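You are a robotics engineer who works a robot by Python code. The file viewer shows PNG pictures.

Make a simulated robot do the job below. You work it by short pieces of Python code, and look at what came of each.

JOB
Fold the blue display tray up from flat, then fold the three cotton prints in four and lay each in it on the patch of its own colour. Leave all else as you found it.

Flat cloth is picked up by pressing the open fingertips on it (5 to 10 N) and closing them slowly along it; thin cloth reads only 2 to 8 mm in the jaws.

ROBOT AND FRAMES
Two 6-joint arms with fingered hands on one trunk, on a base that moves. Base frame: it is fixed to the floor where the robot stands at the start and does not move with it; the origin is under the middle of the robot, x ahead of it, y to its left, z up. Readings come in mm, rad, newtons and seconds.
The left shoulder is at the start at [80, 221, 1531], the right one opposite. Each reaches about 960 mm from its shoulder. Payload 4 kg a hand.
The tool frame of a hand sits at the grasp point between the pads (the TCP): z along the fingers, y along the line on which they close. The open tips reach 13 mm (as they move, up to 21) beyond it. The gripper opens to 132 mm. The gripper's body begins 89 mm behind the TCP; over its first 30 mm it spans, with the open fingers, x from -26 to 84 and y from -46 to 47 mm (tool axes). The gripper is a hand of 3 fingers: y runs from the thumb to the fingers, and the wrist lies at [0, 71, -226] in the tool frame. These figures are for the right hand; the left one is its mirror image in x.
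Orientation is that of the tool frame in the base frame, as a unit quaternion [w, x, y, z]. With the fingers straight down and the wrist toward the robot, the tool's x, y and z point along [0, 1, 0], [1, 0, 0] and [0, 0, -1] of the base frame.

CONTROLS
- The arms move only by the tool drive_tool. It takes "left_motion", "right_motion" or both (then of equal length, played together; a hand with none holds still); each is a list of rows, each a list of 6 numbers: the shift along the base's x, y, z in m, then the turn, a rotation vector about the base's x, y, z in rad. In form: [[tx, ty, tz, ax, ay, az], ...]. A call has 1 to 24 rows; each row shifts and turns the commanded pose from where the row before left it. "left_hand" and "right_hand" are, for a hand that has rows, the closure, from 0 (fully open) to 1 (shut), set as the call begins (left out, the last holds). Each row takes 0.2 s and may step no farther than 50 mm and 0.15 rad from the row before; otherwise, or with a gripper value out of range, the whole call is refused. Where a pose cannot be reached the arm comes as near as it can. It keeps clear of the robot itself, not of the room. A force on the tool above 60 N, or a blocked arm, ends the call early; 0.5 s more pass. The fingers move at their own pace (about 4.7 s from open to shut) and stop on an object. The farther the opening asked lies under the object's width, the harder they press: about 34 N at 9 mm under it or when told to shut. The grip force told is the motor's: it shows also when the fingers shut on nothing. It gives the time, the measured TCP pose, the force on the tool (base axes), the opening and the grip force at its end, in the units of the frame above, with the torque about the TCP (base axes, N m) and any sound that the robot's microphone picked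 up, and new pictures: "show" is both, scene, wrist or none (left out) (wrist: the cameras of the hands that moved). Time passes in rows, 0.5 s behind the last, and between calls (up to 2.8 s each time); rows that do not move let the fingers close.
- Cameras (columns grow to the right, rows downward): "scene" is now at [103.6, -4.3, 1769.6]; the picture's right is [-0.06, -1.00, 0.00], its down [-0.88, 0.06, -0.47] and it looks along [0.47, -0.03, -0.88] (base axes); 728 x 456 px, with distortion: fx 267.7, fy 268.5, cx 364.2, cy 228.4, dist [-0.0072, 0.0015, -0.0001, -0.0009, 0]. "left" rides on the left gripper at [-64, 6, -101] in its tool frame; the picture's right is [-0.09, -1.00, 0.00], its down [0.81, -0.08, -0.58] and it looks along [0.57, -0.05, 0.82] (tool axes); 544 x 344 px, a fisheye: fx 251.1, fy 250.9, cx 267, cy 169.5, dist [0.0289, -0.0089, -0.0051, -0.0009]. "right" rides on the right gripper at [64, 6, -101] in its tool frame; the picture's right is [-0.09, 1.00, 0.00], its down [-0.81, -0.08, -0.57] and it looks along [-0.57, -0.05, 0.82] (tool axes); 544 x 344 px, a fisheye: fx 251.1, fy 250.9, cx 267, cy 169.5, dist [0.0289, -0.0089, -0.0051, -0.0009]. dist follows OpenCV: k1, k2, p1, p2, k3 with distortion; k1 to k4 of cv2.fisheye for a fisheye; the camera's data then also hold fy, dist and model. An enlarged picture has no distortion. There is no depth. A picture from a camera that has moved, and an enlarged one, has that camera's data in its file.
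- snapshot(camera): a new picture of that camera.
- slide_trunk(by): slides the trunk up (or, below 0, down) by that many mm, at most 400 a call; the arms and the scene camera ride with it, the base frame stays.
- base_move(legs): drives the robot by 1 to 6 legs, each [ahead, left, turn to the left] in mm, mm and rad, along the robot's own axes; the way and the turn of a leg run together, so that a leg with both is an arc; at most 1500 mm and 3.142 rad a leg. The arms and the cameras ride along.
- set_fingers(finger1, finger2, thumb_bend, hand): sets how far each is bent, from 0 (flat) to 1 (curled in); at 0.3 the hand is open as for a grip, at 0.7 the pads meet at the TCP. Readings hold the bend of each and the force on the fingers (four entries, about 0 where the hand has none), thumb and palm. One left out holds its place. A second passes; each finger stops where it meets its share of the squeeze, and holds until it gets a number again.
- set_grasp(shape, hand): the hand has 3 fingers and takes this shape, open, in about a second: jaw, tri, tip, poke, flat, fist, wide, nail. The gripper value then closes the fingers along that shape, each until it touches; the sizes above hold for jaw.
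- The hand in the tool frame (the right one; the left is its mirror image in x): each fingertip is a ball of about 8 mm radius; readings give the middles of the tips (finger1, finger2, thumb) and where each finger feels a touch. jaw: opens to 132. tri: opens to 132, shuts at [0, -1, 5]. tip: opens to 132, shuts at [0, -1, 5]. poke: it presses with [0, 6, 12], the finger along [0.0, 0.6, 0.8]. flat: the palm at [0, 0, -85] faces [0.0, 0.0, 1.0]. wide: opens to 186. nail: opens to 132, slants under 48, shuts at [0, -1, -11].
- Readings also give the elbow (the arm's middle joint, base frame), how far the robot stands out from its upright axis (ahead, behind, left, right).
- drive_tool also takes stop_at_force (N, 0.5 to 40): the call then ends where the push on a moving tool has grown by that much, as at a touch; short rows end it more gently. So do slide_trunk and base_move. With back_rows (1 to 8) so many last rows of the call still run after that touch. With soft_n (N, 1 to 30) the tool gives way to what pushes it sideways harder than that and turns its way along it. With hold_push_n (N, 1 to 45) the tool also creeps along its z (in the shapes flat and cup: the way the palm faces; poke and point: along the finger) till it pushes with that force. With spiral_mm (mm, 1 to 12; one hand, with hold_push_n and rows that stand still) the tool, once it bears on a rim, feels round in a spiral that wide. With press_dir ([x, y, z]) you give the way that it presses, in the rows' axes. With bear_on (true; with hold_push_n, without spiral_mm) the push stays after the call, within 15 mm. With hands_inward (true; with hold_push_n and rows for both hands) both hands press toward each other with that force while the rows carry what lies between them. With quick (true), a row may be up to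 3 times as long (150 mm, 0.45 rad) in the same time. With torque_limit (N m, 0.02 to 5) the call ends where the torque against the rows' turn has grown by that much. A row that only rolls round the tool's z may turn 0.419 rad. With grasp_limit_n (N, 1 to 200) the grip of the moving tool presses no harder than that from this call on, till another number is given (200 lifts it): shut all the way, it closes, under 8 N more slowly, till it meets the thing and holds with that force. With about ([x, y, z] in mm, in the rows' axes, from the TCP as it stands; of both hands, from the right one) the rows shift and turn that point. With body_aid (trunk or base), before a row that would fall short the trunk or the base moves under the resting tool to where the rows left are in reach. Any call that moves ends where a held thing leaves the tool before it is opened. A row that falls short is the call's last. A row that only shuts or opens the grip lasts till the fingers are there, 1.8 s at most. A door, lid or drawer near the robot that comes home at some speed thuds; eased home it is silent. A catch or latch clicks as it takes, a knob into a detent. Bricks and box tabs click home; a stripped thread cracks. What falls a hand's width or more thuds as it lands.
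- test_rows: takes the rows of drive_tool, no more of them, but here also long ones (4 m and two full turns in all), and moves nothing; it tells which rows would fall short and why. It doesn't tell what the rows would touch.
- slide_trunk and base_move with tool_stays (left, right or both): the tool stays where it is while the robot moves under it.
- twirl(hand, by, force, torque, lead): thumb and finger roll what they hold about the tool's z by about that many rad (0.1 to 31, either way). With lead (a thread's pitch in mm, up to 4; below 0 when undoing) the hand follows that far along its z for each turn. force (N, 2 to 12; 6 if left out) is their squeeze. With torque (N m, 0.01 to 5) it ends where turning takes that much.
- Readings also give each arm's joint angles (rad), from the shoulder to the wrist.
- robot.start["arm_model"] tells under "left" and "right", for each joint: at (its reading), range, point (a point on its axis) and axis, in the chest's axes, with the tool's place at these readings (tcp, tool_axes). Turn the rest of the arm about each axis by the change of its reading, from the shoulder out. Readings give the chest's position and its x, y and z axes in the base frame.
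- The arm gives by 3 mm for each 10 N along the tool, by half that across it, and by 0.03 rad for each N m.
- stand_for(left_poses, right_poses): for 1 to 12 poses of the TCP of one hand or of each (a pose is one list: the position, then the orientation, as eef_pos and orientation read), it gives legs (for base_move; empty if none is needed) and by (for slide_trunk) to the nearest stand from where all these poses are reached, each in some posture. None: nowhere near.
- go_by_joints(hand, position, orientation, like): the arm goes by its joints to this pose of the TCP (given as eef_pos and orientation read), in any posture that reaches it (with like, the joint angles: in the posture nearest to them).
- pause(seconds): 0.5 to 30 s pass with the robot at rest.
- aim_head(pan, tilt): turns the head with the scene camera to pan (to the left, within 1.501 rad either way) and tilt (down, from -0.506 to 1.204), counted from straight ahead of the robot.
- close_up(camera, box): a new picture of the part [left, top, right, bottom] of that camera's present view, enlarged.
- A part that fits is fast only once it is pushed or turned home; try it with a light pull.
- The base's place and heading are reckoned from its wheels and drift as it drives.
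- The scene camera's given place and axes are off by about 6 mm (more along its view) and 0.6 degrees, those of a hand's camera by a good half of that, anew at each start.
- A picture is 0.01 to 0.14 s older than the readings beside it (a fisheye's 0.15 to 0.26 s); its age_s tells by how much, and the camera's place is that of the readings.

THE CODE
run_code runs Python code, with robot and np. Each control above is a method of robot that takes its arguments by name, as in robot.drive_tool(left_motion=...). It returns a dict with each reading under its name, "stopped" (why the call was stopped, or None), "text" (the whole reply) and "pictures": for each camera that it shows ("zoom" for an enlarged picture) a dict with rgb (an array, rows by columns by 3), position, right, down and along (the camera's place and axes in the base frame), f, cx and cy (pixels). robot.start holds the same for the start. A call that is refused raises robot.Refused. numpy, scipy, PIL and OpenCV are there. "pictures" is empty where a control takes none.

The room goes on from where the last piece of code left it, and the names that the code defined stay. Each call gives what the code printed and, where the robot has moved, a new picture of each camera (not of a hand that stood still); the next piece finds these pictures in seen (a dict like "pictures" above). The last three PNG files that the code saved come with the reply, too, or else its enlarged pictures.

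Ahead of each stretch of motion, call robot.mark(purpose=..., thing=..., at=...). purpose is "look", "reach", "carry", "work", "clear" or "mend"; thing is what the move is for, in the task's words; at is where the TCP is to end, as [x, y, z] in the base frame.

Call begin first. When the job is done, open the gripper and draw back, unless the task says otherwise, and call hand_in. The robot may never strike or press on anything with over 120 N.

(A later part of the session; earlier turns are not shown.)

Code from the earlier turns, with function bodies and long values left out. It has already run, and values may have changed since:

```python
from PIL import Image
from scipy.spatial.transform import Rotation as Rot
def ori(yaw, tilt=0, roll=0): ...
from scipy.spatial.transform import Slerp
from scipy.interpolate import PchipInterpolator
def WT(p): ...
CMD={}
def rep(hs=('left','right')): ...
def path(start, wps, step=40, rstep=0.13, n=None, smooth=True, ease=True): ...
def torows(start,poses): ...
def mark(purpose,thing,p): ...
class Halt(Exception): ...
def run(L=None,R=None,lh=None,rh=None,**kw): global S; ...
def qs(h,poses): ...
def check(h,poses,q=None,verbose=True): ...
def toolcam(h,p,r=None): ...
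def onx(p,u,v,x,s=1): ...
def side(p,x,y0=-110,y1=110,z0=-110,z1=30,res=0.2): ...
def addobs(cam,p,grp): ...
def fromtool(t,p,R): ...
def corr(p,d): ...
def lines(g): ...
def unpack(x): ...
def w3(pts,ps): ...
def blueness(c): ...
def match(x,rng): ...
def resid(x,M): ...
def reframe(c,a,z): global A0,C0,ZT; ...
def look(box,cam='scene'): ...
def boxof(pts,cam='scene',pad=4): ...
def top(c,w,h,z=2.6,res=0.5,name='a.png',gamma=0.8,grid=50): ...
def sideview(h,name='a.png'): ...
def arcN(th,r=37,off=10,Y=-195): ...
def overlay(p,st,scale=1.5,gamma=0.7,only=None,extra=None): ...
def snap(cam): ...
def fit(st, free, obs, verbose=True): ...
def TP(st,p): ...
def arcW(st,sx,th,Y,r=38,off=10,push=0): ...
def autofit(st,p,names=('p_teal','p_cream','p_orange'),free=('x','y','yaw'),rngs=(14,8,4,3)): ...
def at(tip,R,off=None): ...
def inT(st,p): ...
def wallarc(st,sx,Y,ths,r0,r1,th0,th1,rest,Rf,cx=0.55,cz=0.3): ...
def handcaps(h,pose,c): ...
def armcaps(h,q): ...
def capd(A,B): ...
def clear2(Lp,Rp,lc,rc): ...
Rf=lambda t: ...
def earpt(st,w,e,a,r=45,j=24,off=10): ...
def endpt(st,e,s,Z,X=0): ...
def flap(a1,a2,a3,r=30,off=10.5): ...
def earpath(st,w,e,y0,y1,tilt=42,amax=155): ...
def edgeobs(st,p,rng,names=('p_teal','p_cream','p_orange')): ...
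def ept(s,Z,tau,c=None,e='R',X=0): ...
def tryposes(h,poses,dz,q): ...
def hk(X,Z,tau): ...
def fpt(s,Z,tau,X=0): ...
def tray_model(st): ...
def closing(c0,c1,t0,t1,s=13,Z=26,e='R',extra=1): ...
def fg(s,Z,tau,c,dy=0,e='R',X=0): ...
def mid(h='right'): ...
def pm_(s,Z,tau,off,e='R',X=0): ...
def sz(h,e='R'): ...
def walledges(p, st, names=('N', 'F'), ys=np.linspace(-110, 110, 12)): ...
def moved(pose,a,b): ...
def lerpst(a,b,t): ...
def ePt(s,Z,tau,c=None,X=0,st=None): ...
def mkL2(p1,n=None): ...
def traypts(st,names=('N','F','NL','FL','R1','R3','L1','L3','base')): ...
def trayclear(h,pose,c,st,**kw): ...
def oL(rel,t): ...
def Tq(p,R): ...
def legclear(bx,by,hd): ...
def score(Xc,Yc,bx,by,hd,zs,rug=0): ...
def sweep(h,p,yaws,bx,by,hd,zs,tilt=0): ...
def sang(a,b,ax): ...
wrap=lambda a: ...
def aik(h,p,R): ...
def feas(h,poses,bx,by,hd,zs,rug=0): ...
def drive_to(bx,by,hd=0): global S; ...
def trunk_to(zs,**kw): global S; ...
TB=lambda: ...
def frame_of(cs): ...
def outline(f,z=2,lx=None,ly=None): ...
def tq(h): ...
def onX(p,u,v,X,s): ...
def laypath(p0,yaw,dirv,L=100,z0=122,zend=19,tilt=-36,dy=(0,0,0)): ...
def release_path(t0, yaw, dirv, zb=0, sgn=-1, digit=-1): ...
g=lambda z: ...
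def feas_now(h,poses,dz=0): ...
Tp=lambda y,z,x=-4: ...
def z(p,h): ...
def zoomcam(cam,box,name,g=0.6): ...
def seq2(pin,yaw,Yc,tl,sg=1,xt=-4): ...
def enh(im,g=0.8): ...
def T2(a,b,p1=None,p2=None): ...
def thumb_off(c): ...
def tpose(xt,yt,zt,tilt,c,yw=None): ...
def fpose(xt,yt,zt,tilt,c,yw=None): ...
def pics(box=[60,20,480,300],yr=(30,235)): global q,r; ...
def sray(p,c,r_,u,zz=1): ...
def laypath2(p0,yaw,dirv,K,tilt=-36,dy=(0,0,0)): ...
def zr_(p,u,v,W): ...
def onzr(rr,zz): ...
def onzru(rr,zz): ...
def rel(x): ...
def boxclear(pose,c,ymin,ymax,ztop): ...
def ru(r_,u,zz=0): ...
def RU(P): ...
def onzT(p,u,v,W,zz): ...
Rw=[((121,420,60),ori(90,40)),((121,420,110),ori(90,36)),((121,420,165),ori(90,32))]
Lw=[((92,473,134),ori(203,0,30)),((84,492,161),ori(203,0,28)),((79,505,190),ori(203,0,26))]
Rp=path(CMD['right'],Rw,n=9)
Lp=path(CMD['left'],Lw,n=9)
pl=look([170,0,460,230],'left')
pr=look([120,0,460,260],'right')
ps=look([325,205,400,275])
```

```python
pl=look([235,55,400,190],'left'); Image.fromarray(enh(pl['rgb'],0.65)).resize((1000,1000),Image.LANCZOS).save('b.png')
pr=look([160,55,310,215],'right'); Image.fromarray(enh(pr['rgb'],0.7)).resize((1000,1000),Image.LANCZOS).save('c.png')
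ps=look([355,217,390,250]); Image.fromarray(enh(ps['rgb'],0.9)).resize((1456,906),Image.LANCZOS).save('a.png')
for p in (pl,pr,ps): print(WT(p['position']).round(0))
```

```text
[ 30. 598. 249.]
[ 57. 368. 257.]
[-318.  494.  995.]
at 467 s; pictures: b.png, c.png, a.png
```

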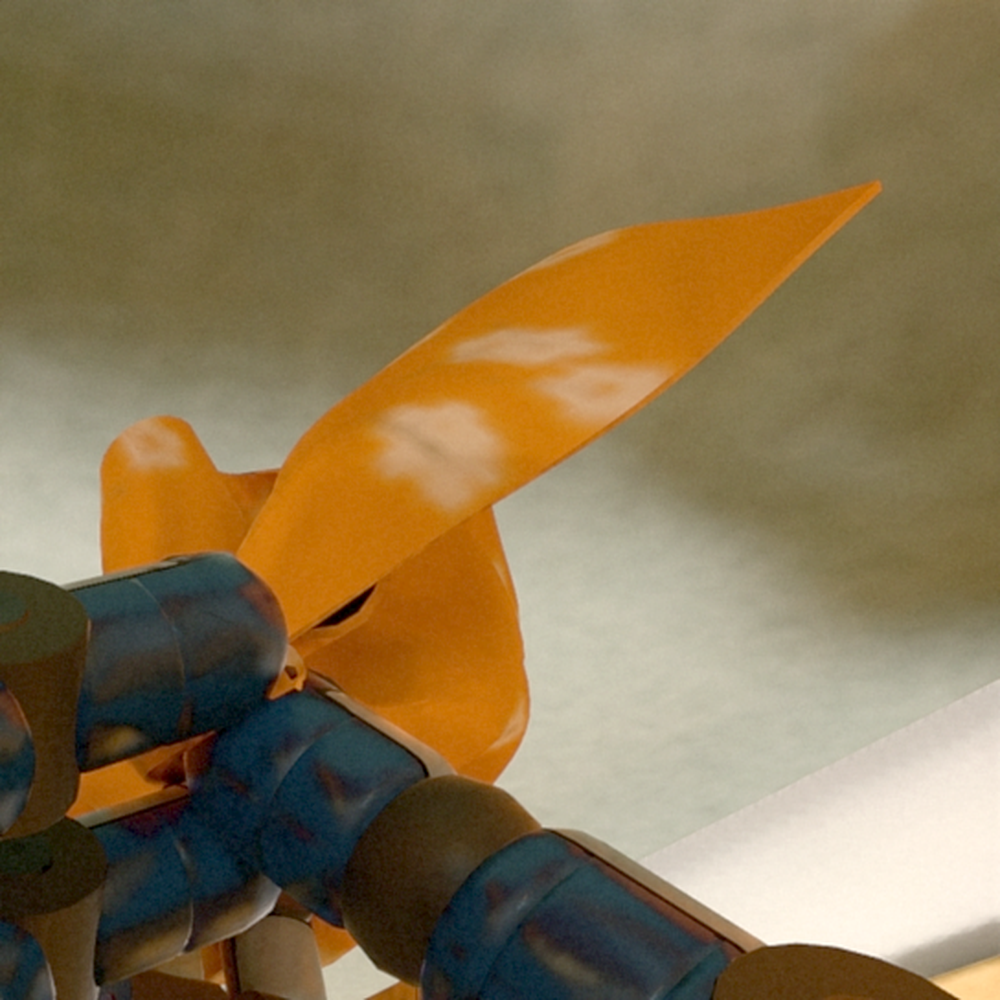

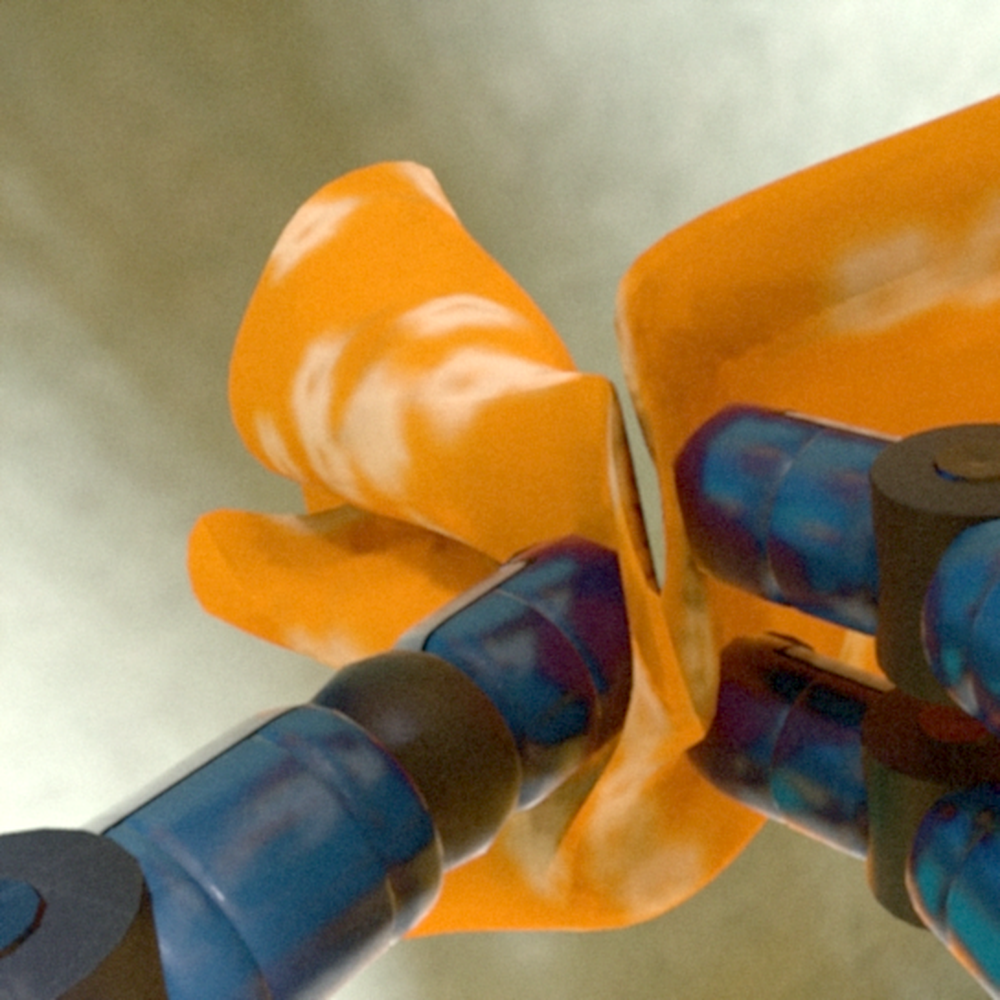

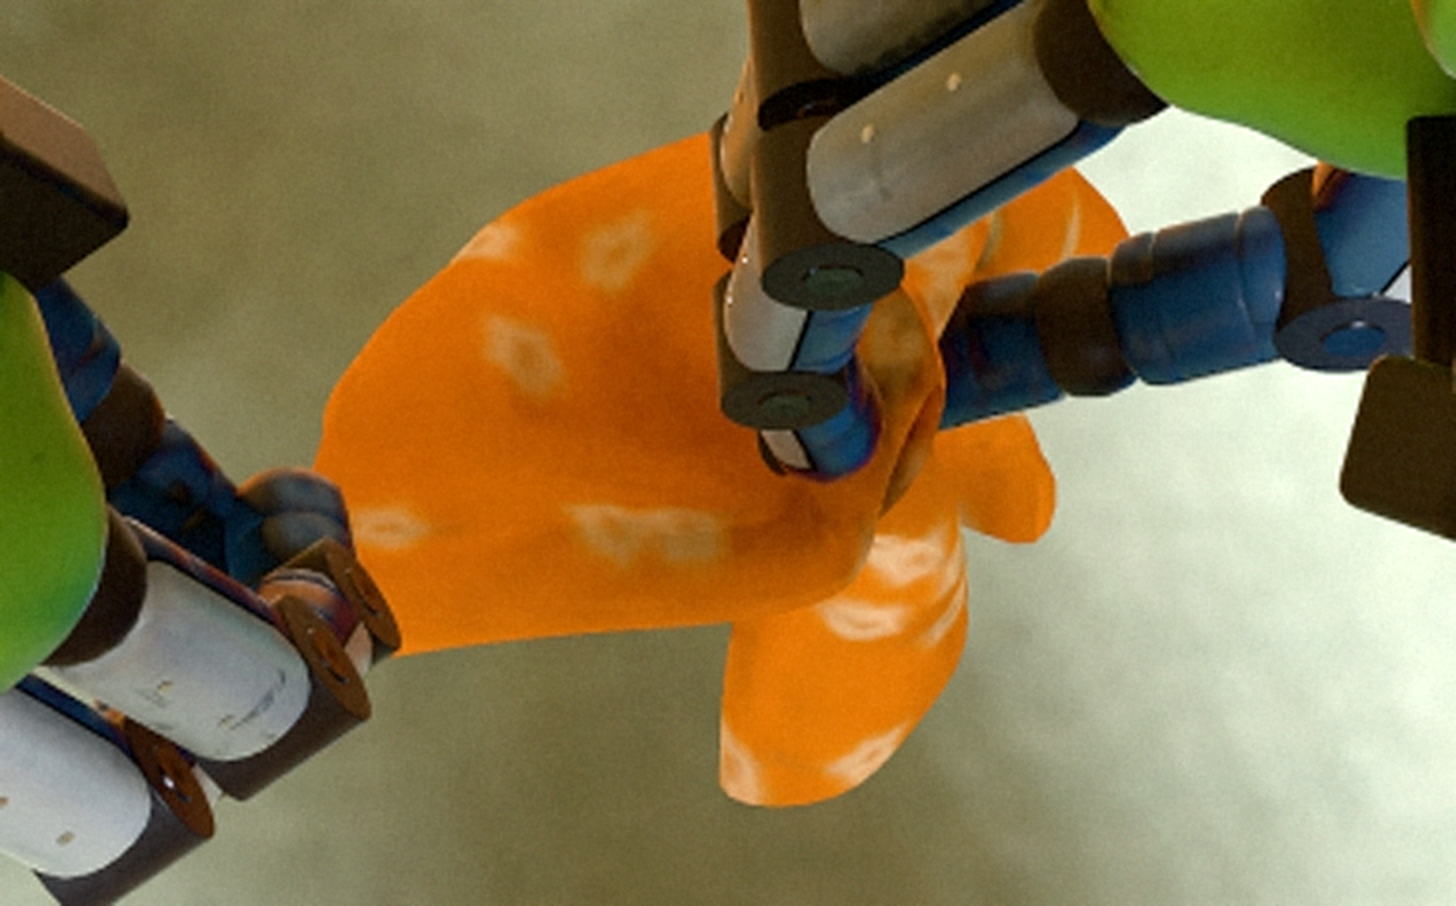

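```python
Rk=[(150,365,165,32,90),(176,322,152,30,95),(173,331,125,28,98),(164,353,100,25,100),(151,386,73,21,100),(139,418,52,18,100),(129,445,39,15,100)]
dl=[(-36,85,27),(-32,85,30),(-32,84,33),(-32,81,41),(-31,76,50),(-30,72,57),(-29,69,61)]
Rw=[(k[:3],ori(k[4],k[3])) for k in Rk]
Lw=[(np.array(k[:3])+d,ori(200,0,26+4*i/3)) for i,(k,d) in enumerate(zip(Rk,dl))]
def path2(Lw,Rw,n):
    # both hands on one parameter (right hand's way)
    P=np.array([CMD['right'][0]]+[np.array(w[0],float) for w in Rw]); c=np.r_[0,np.cumsum(np.linalg.norm(np.diff(P,axis=0),axis=1)+1)]
    w=np.ones(n); w[0]=w[-1]=.5; s=np.clip(np.cumsum(w)/w.sum()*c[-1],0,c[-1]); out=[]
    for h,W in (('left',Lw),('right',Rw)):
        fp=PchipInterpolator(c,np.array([CMD[h][0]]+[np.array(x[0],float) for x in W])); sl=Slerp(c,Rot.from_matrix(np.array([CMD[h][1]]+[x[1] for x in W])))
        out.append(list(zip(fp(s),sl(s).as_matrix())))
    return out
Lp,Rp=path2(Lw,Rw,18)
print([round(float(np.linalg.norm(a[0]-b[0]))) for a,b in zip(Lp,Rp)],clear2(Lp,Rp,1,1),clear2(Lp[-1:],Rp[-1:],1,0.85))
print(feas_now('left',Lp).round(2)[[3,6,10,-1]]);print(feas_now('right',Rp).round(2)[[3,6,10,-1]])
print(check('left',Lp),check('right',Rp))
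```

```text
[98, 97, 97, 96, 96, 95, 96, 96, 96, 96, 96, 96, 96, 96, 96, 97, 97, 97] (15.6, 'f2/f0') (11.4, 'f2/f0')
[[ -0.54   0.05   1.69  -0.35  -1.    -2.01 534.41]
 [ -0.58   0.17   1.5   -0.39  -0.94  -1.92 577.04]
 [ -0.53   0.09   1.46  -0.36  -0.77  -1.91 584.32]
 [ -0.35  -0.08   1.51  -0.16  -0.56  -2.12 574.34]]
[[ -0.05   0.27   1.4   -0.14  -1.68  -1.54 597.51]
 [  0.03   0.36   1.24  -0.17  -1.58  -1.68 628.52]
 [ -0.09   0.35   1.1   -0.27  -1.43  -1.62 651.48]
 [ -0.36   0.38   0.88  -0.44  -1.37  -1.28 680.64]]
left n 18 err [0. 0.] margin [1.29 1.07 0.74 2.48 1.   0.88] min|q5| 0.56 end [-0.35 -0.08  1.52 -0.16 -0.56 -2.13]
right n 18 err [0.01 0.  ] margin [1.51 1.36 0.86 2.43 0.29 1.31] min|q5| 1.38 end [-0.36  0.37  0.9  -0.44 -1.38 -1.28]
True True
at 467 s; pictures: none, as the robot has not moved
```

```python
mark('mend','orange print',Rp[-1][0]); run(L=Lp,R=Rp); rep()
pl=look([150,0,460,230],'left'); Image.fromarray(enh(pl['rgb'],0.8)).resize((900,900),Image.LANCZOS).save('b.png')
pr=look([40,0,400,300],'right'); Image.fromarray(enh(pr['rgb'],0.8)).resize((1000,1000),Image.LANCZOS).save('c.png')
top((140,440),360,280,z=4,res=0.35,name='a.png')
```

```text
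t 471.5 stopped: None
  left p [ 99.4 514.6  98.1] cmd-p [ 0.6 -0.6  1.9] drot [-0.001, 0.002, 0.0] F [-1.3 -3.6 -0.1] open 0.0 grip 20.0 ff [0.0, 0.0, 0.0, 0.0, 0.0, 0.1] q [-0.35 -0.09  1.52 -0.17 -0.56 -2.12]
  right p [129.6 445.6  40.5] cmd-p [-0.6 -0.6 -1.5] drot [-0.004, 0.003, 0.004] F [-0.3  1.   1. ] open 0.0 grip 20.0 ff [0.0, 0.0, 0.0, 0.0, 0.0, 0.0] q [-0.36  0.36  0.93 -0.43 -1.39 -1.28]
at 473 s; pictures: scene, right, left, b.png, c.png, a.png
```

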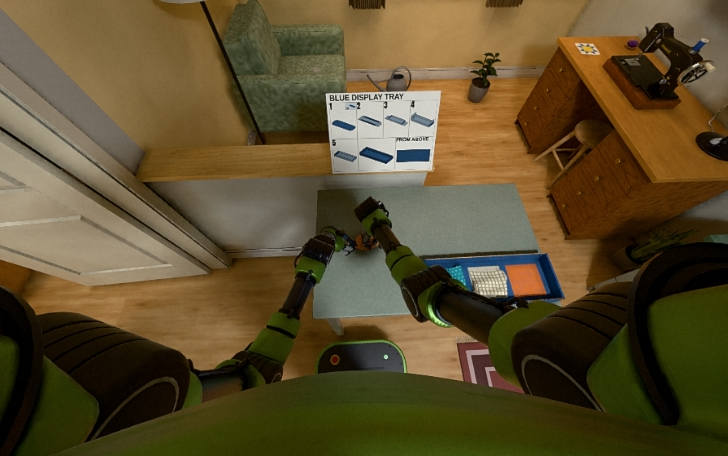

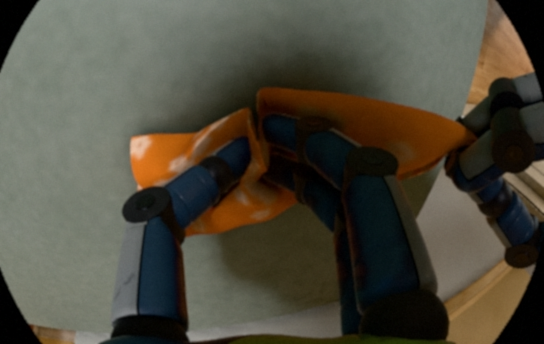

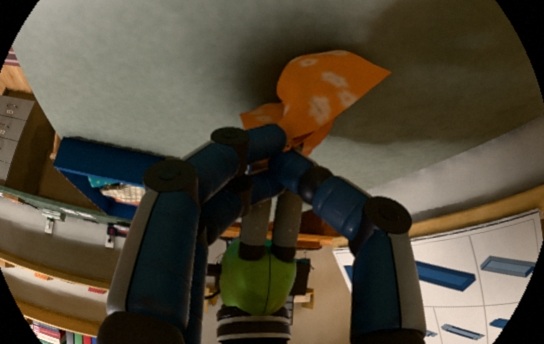

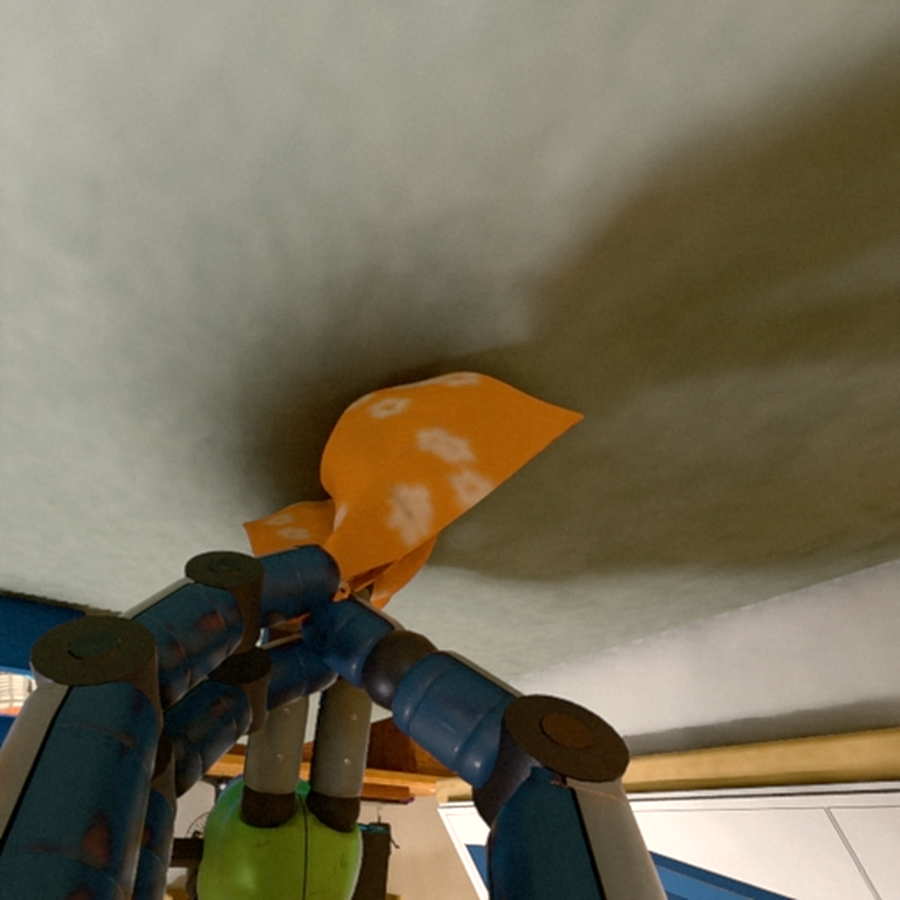

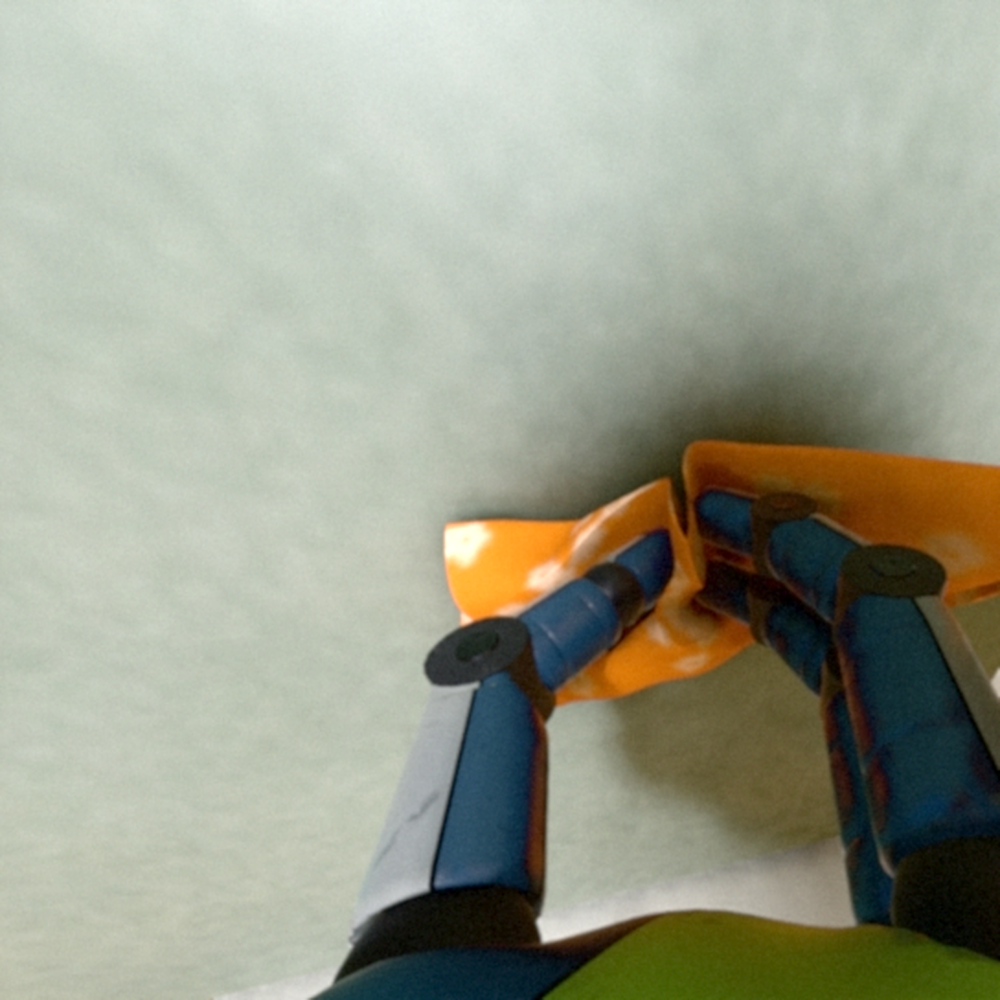

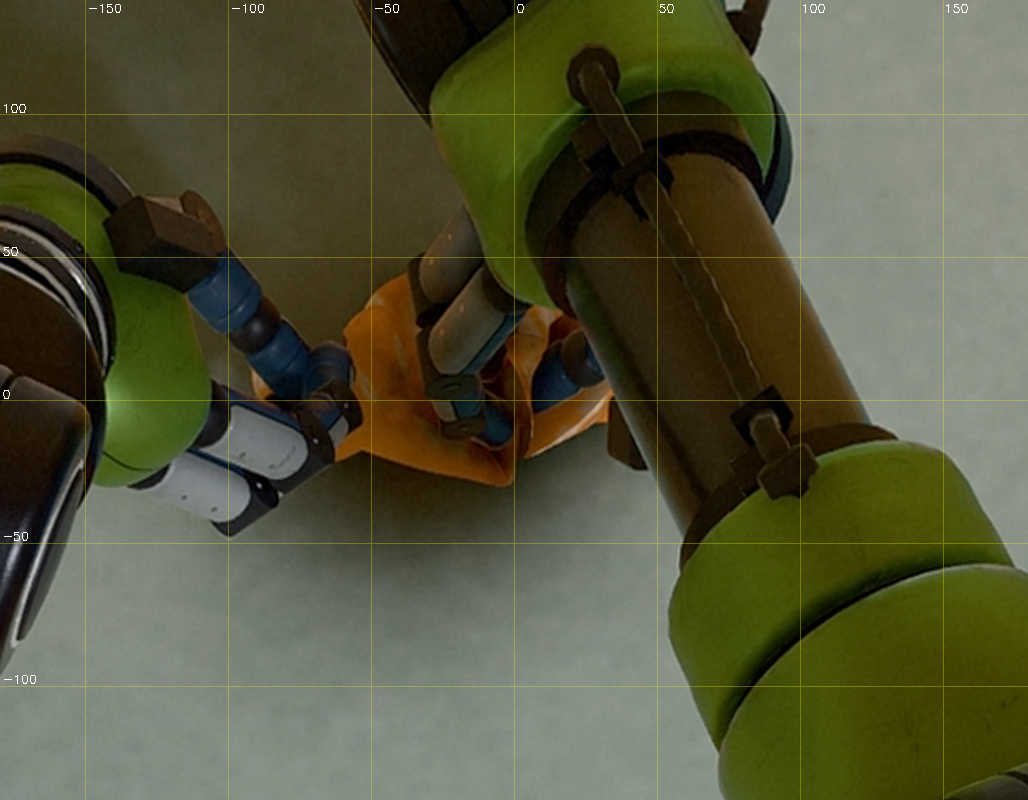

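```python
Rq=path(CMD['right'],[((129,441,44),ori(100,17)),((128,428,72),ori(100,20)),((125,380,135),ori(105,18)),((120,315,175),ori(115,10))],step=32)
Rq=[CMD['right']]*2+Rq
print(len(Rq),clear2([CMD['left']],Rq,1,0.8),feas_now('right',Rq).round(2)[-1])
mark('clear','orange print',Rq[-1][0]); run(R=Rq,rh=0.8); rep()
pl=look([150,0,460,230],'left'); Image.fromarray(enh(pl['rgb'],0.8)).resize((900,900),Image.LANCZOS).save('b.png')
top((140,440),360,280,z=4,res=0.35,name='a.png')
```

```text
10 (10.1, 'f2/f0') [ -0.13   0.16   1.59  -0.5   -1.58  -1.92 556.8 ]
t 476.7 stopped: None
  left p [ 99.2 514.5  98.2] cmd-p [ 0.8 -0.5  1.8] drot [-0.002, 0.0, 0.001] F [-1.  -2.8  0.9] open 0.0 grip 19.6 ff [0.0, 0.1, 0.1, 0.1, 0.1, 0.1] q [-0.35 -0.09  1.52 -0.17 -0.56 -2.12]
  right p [121.1 314.8 176.8] cmd-p [-1.1  0.2 -1.8] drot [0.001, 0.002, 0.002] F [ 0.   0.6 -0.7] open 27.4 grip 0.1 ff [0.0, 0.0, 0.1, 0.0, 0.1, 0.0] q [-0.13  0.15  1.61 -0.5  -1.59 -1.92]
at 477 s; pictures: scene, right, b.png, a.png
```

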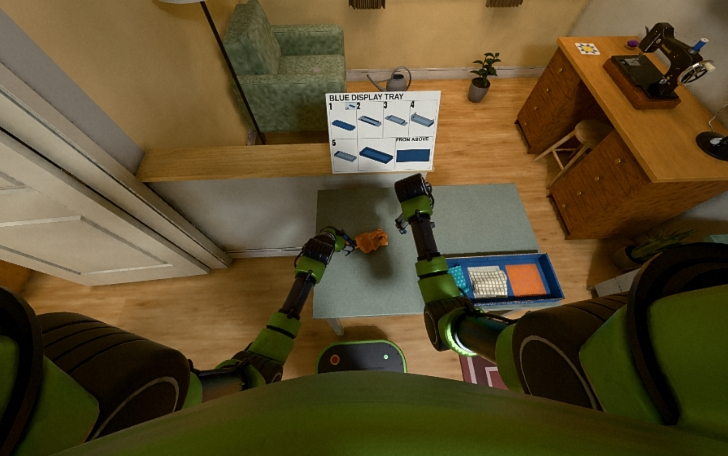

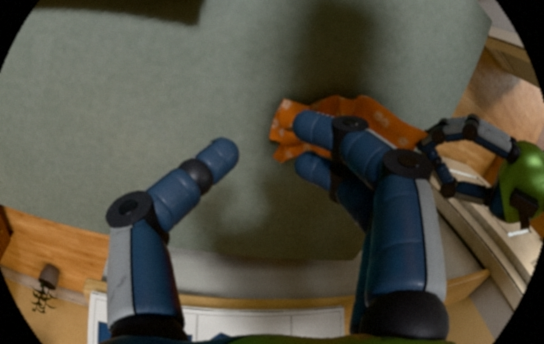

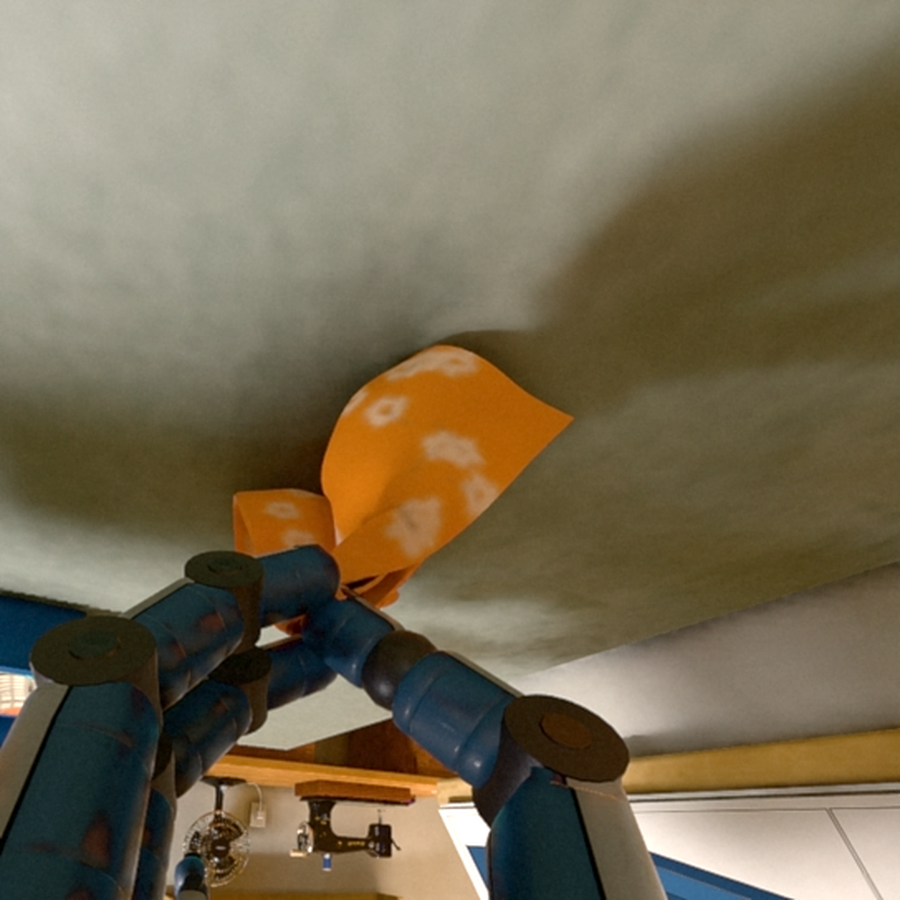

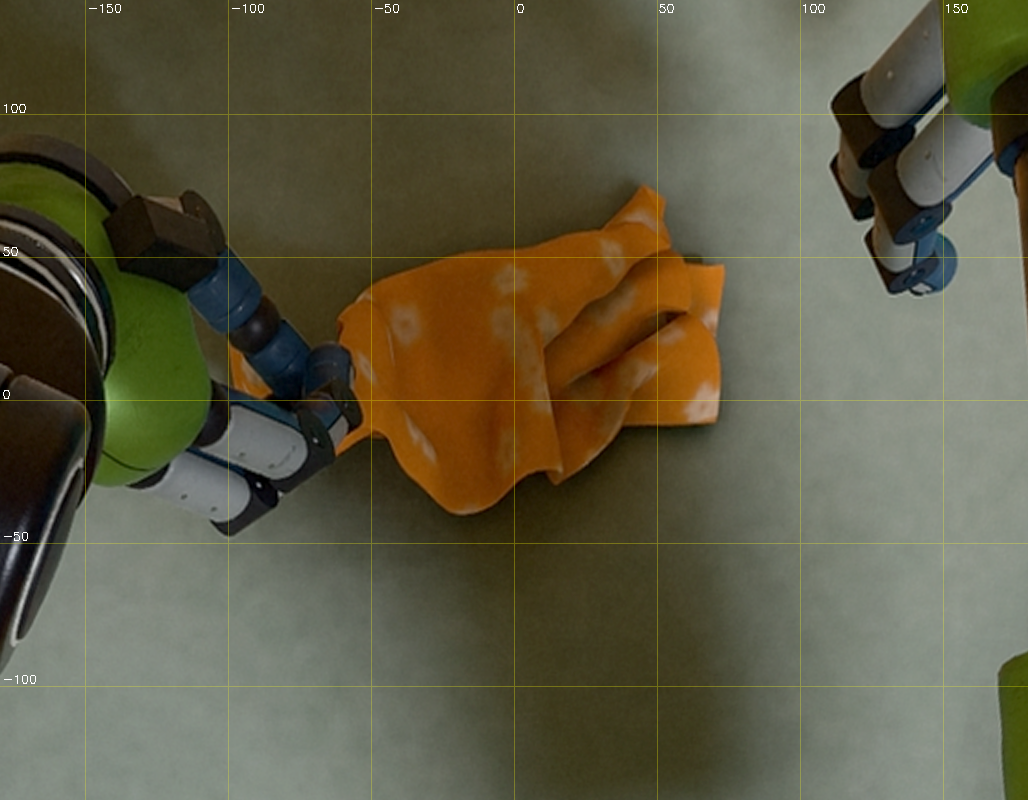

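```python
ps=look(boxof([(90,500,0),(230,500,0),(230,350,0),(90,350,0)],pad=1)); Image.fromarray(enh(ps['rgb'],0.7)).resize((1456,906),Image.LANCZOS).save('a.png')
pr=look([250,75,400,185],'right'); Image.fromarray(enh(pr['rgb'],0.6)).resize((1000,1000),Image.LANCZOS).save('c.png')
```

```text
at 477 s; pictures: a.png, c.png
```

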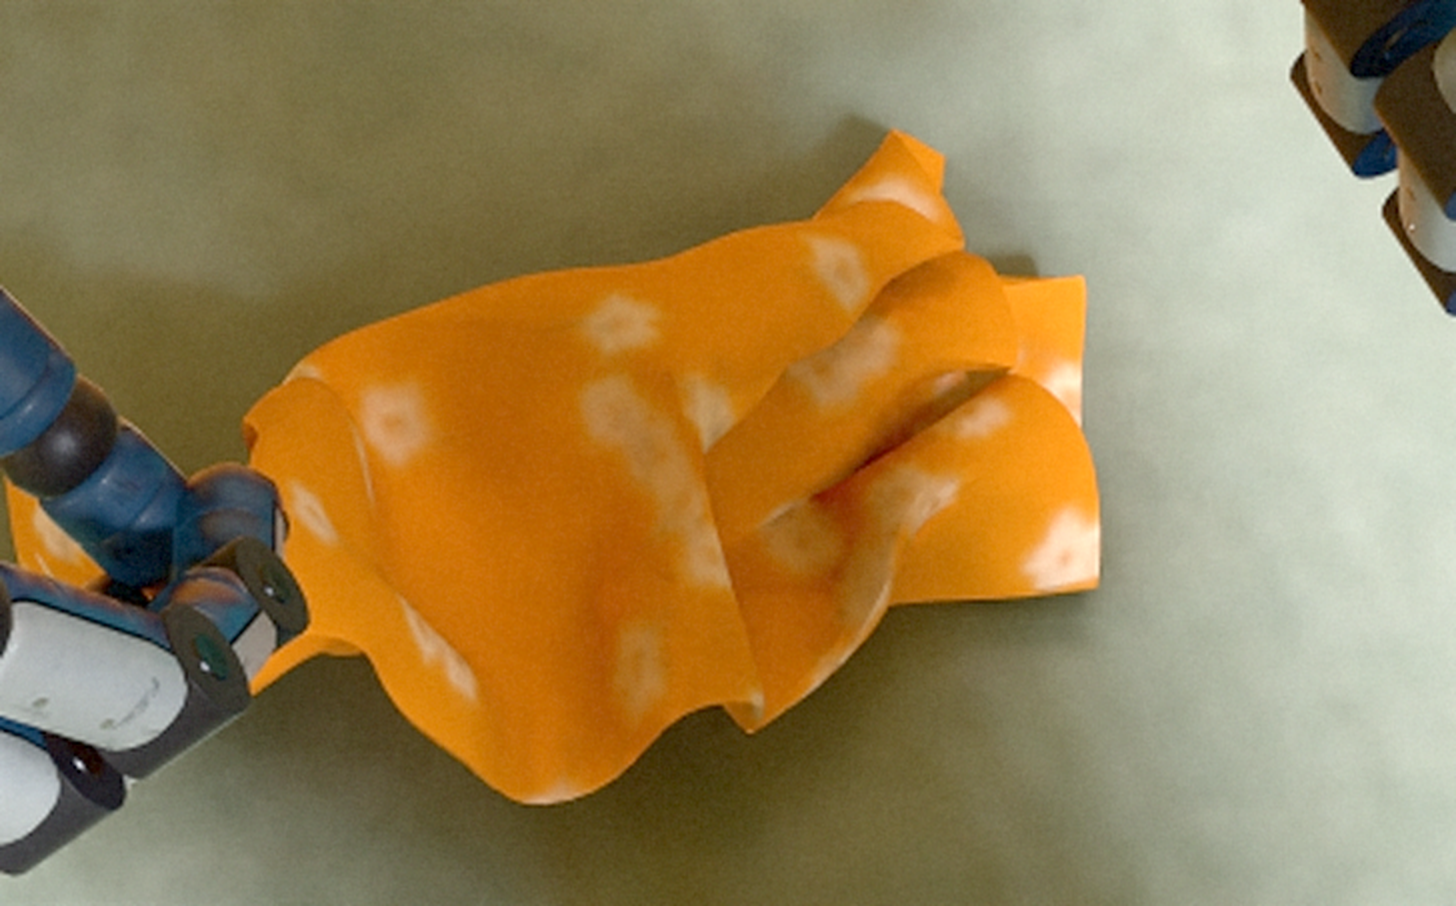

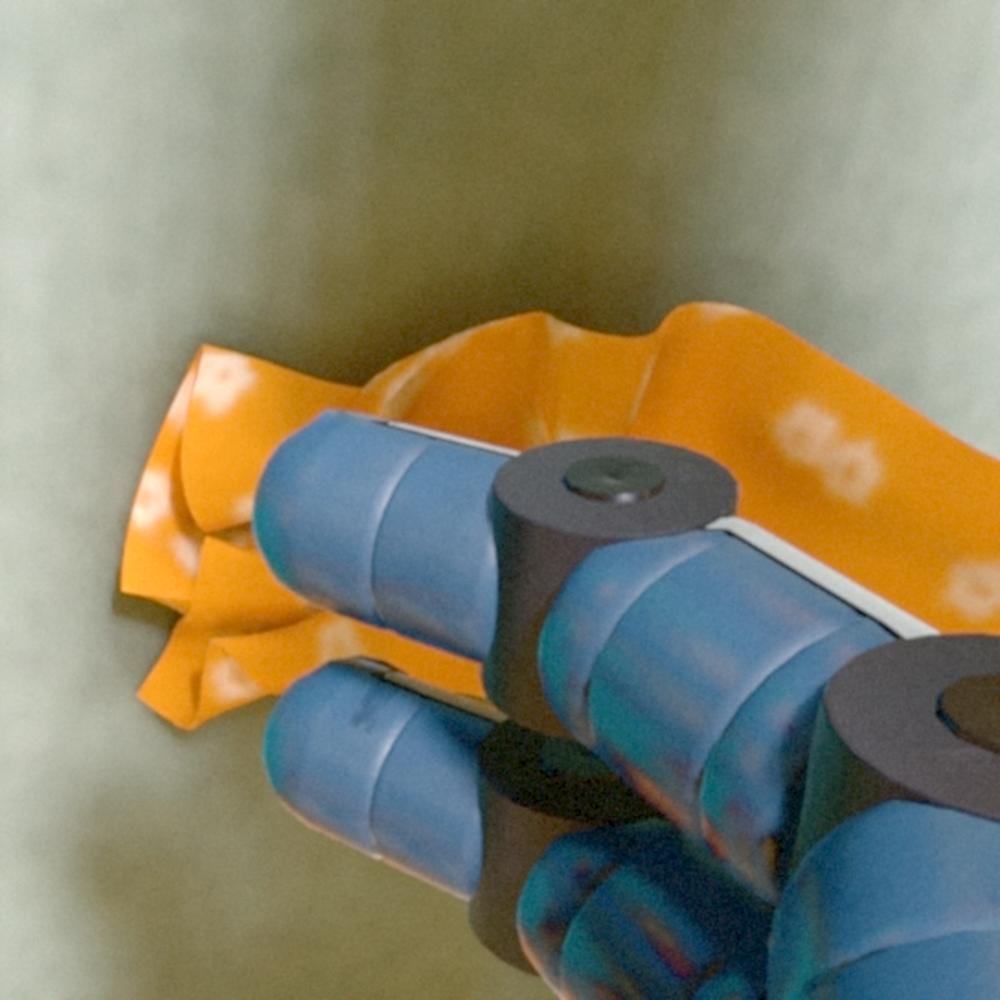

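```python
pl=look([235,20,420,190],'left'); Image.fromarray(enh(pl['rgb'],0.7)).resize((1000,1000),Image.LANCZOS).save('b.png')
ps=look(boxof([(90,560,0),(230,560,0),(230,460,0),(90,460,0)],pad=1)); Image.fromarray(enh(ps['rgb'],0.7)).resize((1456,906),Image.LANCZOS).save('a.png')
pr=look([340,90,460,190],'right'); Image.fromarray(enh(pr['rgb'],0.6)).resize((900,900),Image.LANCZOS).save('c.png')
```

```text
at 477 s; pictures: b.png, a.png, c.png
```

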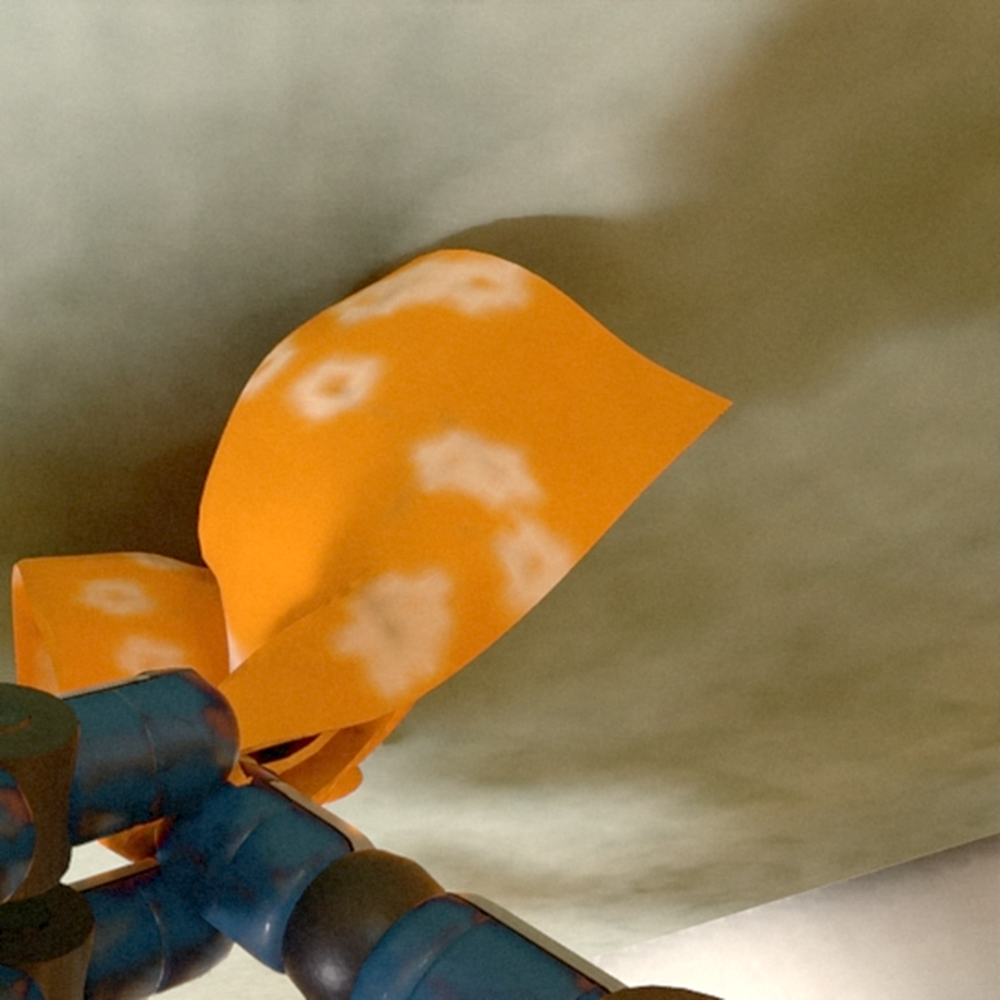

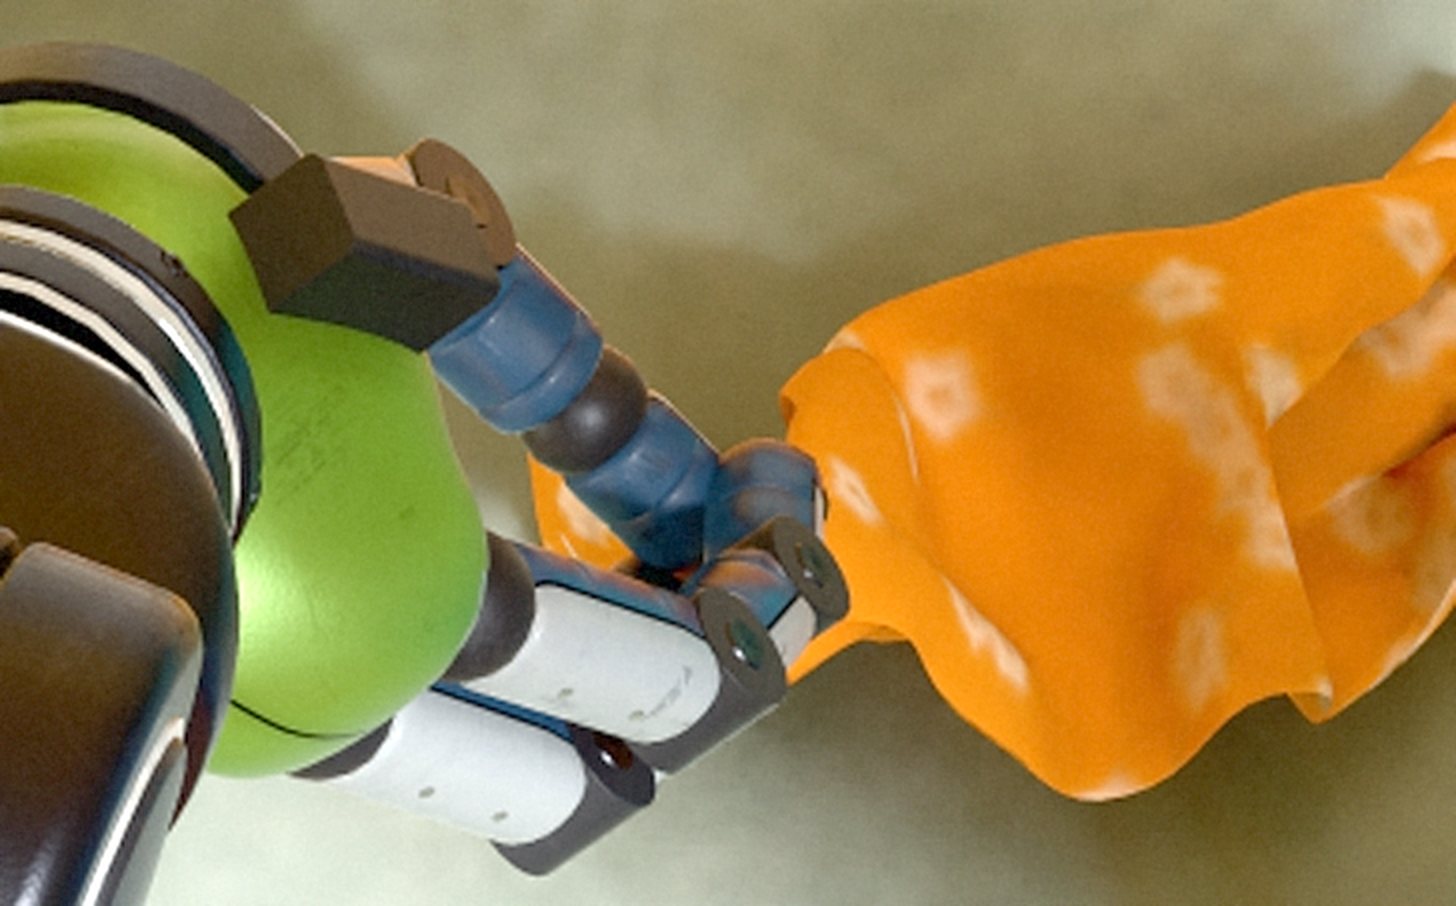

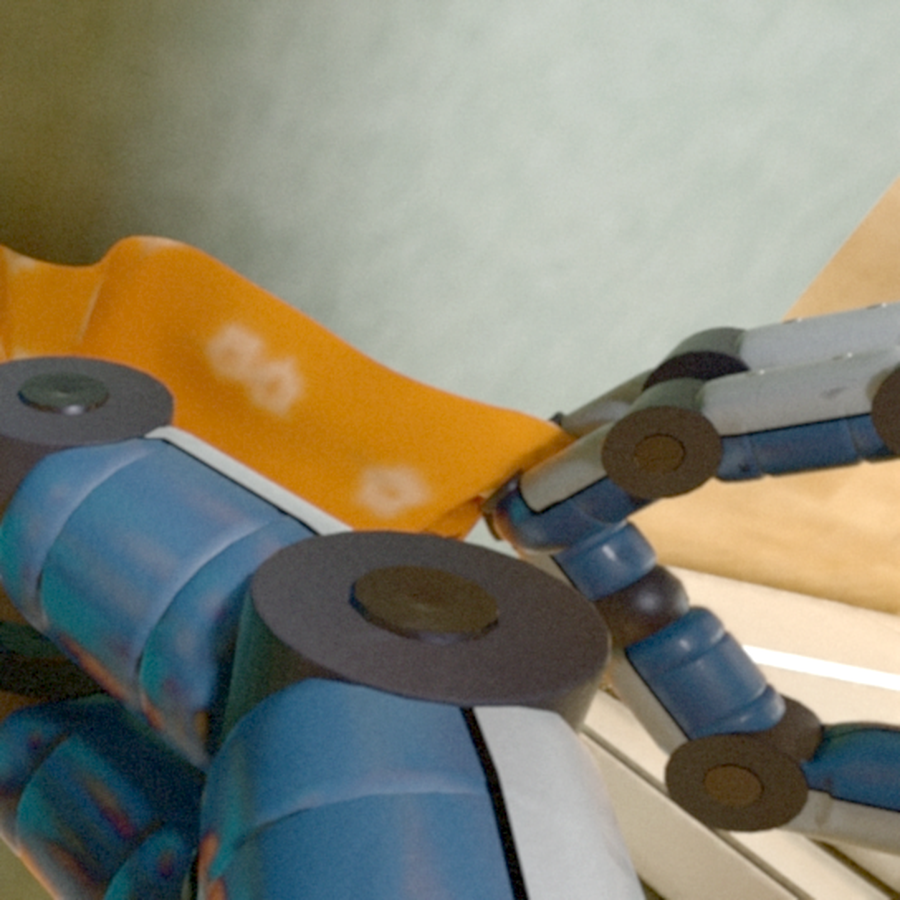

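```python
o,d=zr_(pl,731,402,1000); o2=WT(o); d2=WT(o+d)-o2; print('T2c',(o2+d2*(540-o2[1])/d2[1]).round(0))
Lp=path(CMD['left'],[((105,516,170),ori(190,0,25)),((110,520,250),ori(155,0,8)),((112,522,312),ori(120,0,0))],n=16)
Rp=path(CMD['right'],[((95,335,215),ori(140,3,-22)),((70,375,250),ori(160,0,-48))],n=16)
print(np.abs(np.array(torows(CMD['left'],Lp))).max(0).round(3),np.abs(np.array(torows(CMD['right'],Rp))).max(0).round(3))
print(feas_now('left',Lp).round(2)[[5,10,-1]]);print(feas_now('right',Rp).round(2)[[5,10,-1]]); print(clear2(Lp,Rp,1,0.7))
for yw in (140,150,160,170):
    for rl in (-30,-45,-60):
        print(yw,rl,feas_now('right',[((100,480,200),ori(yw,0,rl))]).round(2))
```

```text
T2c [174. 540.  21.]
[0.   0.   0.03 0.06 0.04 0.1 ] [0.01 0.01 0.01 0.06 0.04 0.05]
[[ -0.34   0.04   1.79   0.08  -1.07  -2.83 507.44]
 [ -0.35   0.15   1.85   0.24  -1.33   2.96 492.62]
 [ -0.34   0.22   1.9    0.43  -1.56   2.55 480.16]]
[[ -0.1   -0.06   1.9   -0.33  -1.28  -2.12 479.22]
 [  0.02  -0.21   2.03   0.06  -1.    -2.4  443.15]
 [  0.15  -0.27   2.02   0.59  -0.88  -2.79 446.21]]
(130.8, 'f2/f2')
140 -30 [[ -0.47  -0.11   1.86  -0.53  -1.08  -1.69 491.19]]
140 -45 [[ -0.41  -0.22   1.86  -0.51  -0.75  -1.52 490.56]]
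140 -60 [[ -0.35  -0.29   1.78  -0.64  -0.4   -1.23 511.12]]
150 -30 [[ -0.41  -0.11   1.86  -0.35  -0.97  -1.94 490.55]]
150 -45 [[ -0.31  -0.21   1.85  -0.19  -0.66  -1.92 493.89]]
150 -60 [[ -0.23  -0.26   1.75   0.15  -0.32  -2.09 517.23]]
160 -30 [[ -0.34  -0.1    1.85  -0.14  -0.92  -2.22 493.79]]
160 -45 [[ -0.23  -0.17   1.81   0.17  -0.66  -2.35 502.12]]
160 -60 [[ -0.12  -0.21   1.71   0.74  -0.45  -2.75 528.74]]
170 -30 [[ -0.28  -0.07   1.82   0.08  -0.91  -2.51 500.75]]
170 -45 [[ -0.15  -0.12   1.76   0.47  -0.74  -2.71 514.78]]
170 -60 [[ -0.05  -0.13   1.64   0.98  -0.65  -3.05 544.97]]
at 477 s; pictures: none, as the robot has not moved
```

```python
Lp=path(CMD['left'],[((105,516,170),ori(194,0,26)),((110,520,250),ori(182,0,14)),((112,522,312),ori(172,0,8))],n=13)
Rp=path(CMD['right'],[((110,330,205),ori(138,3,-22)),((100,360,235),ori(155,0,-45))],n=13)
print(feas_now('left',Lp).round(2)[[5,10,-1]],feas_now('right',Rp).round(2)[[5,10,-1]],clear2(Lp,Rp,1,0.7))
mark('mend','orange print',Lp[-1][0]); run(L=Lp,R=Rp,rh=0.55); rep()
pr=look([100,0,460,300],'right'); Image.fromarray(enh(pr['rgb'],0.7)).resize((1000,1000),Image.LANCZOS).save('c.png')
pl=look([150,0,420,230],'left'); Image.fromarray(enh(pl['rgb'],0.7)).resize((900,900),Image.LANCZOS).save('b.png')
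ps=look(boxof([(60,590,20),(200,590,310),(200,430,310),(60,430,20)],pad=2)); Image.fromarray(enh(ps['rgb'],0.7)).resize((1456,906),Image.LANCZOS).save('a.png')
```

```text
[[ -0.37  -0.01   1.79  -0.11  -1.01  -2.44 509.24]
 [ -0.4    0.12   1.92  -0.08  -1.33  -2.75 472.91]
 [ -0.41   0.17   1.96  -0.07  -1.43  -2.84 462.48]] [[ -0.08  -0.07   1.89  -0.3   -1.19  -2.14 482.9 ]
 [  0.08  -0.2    1.97   0.23  -0.88  -2.51 461.78]
 [  0.13  -0.21   1.95   0.45  -0.83  -2.68 464.92]] (128.1, 'f2/f2')
t 480.5 stopped: None
  left p [111.3 522.6 310.5] cmd-p [ 0.7 -0.6  1.5] drot [-0.0, -0.001, 0.003] F [-0.2 -1.  -0.9] open 0.0 grip 19.7 ff [0.1, 0.0, 0.1, 0.0, 0.1, 0.0] q [-0.41  0.15  1.98 -0.07 -1.43 -2.84]
  right p [100.4 360.2 236.3] cmd-p [-0.4 -0.2 -1.3] drot [-0.004, -0.0, -0.0] F [ 0.1 -0.1  0. ] open 58.6 grip 0.0 ff [0.0, 0.0, 0.0, 0.0, 0.0, 0.0] q [ 0.13 -0.22  1.97  0.45 -0.83 -2.67]
at 482 s; pictures: scene, right, left, c.png, b.png, a.png
```

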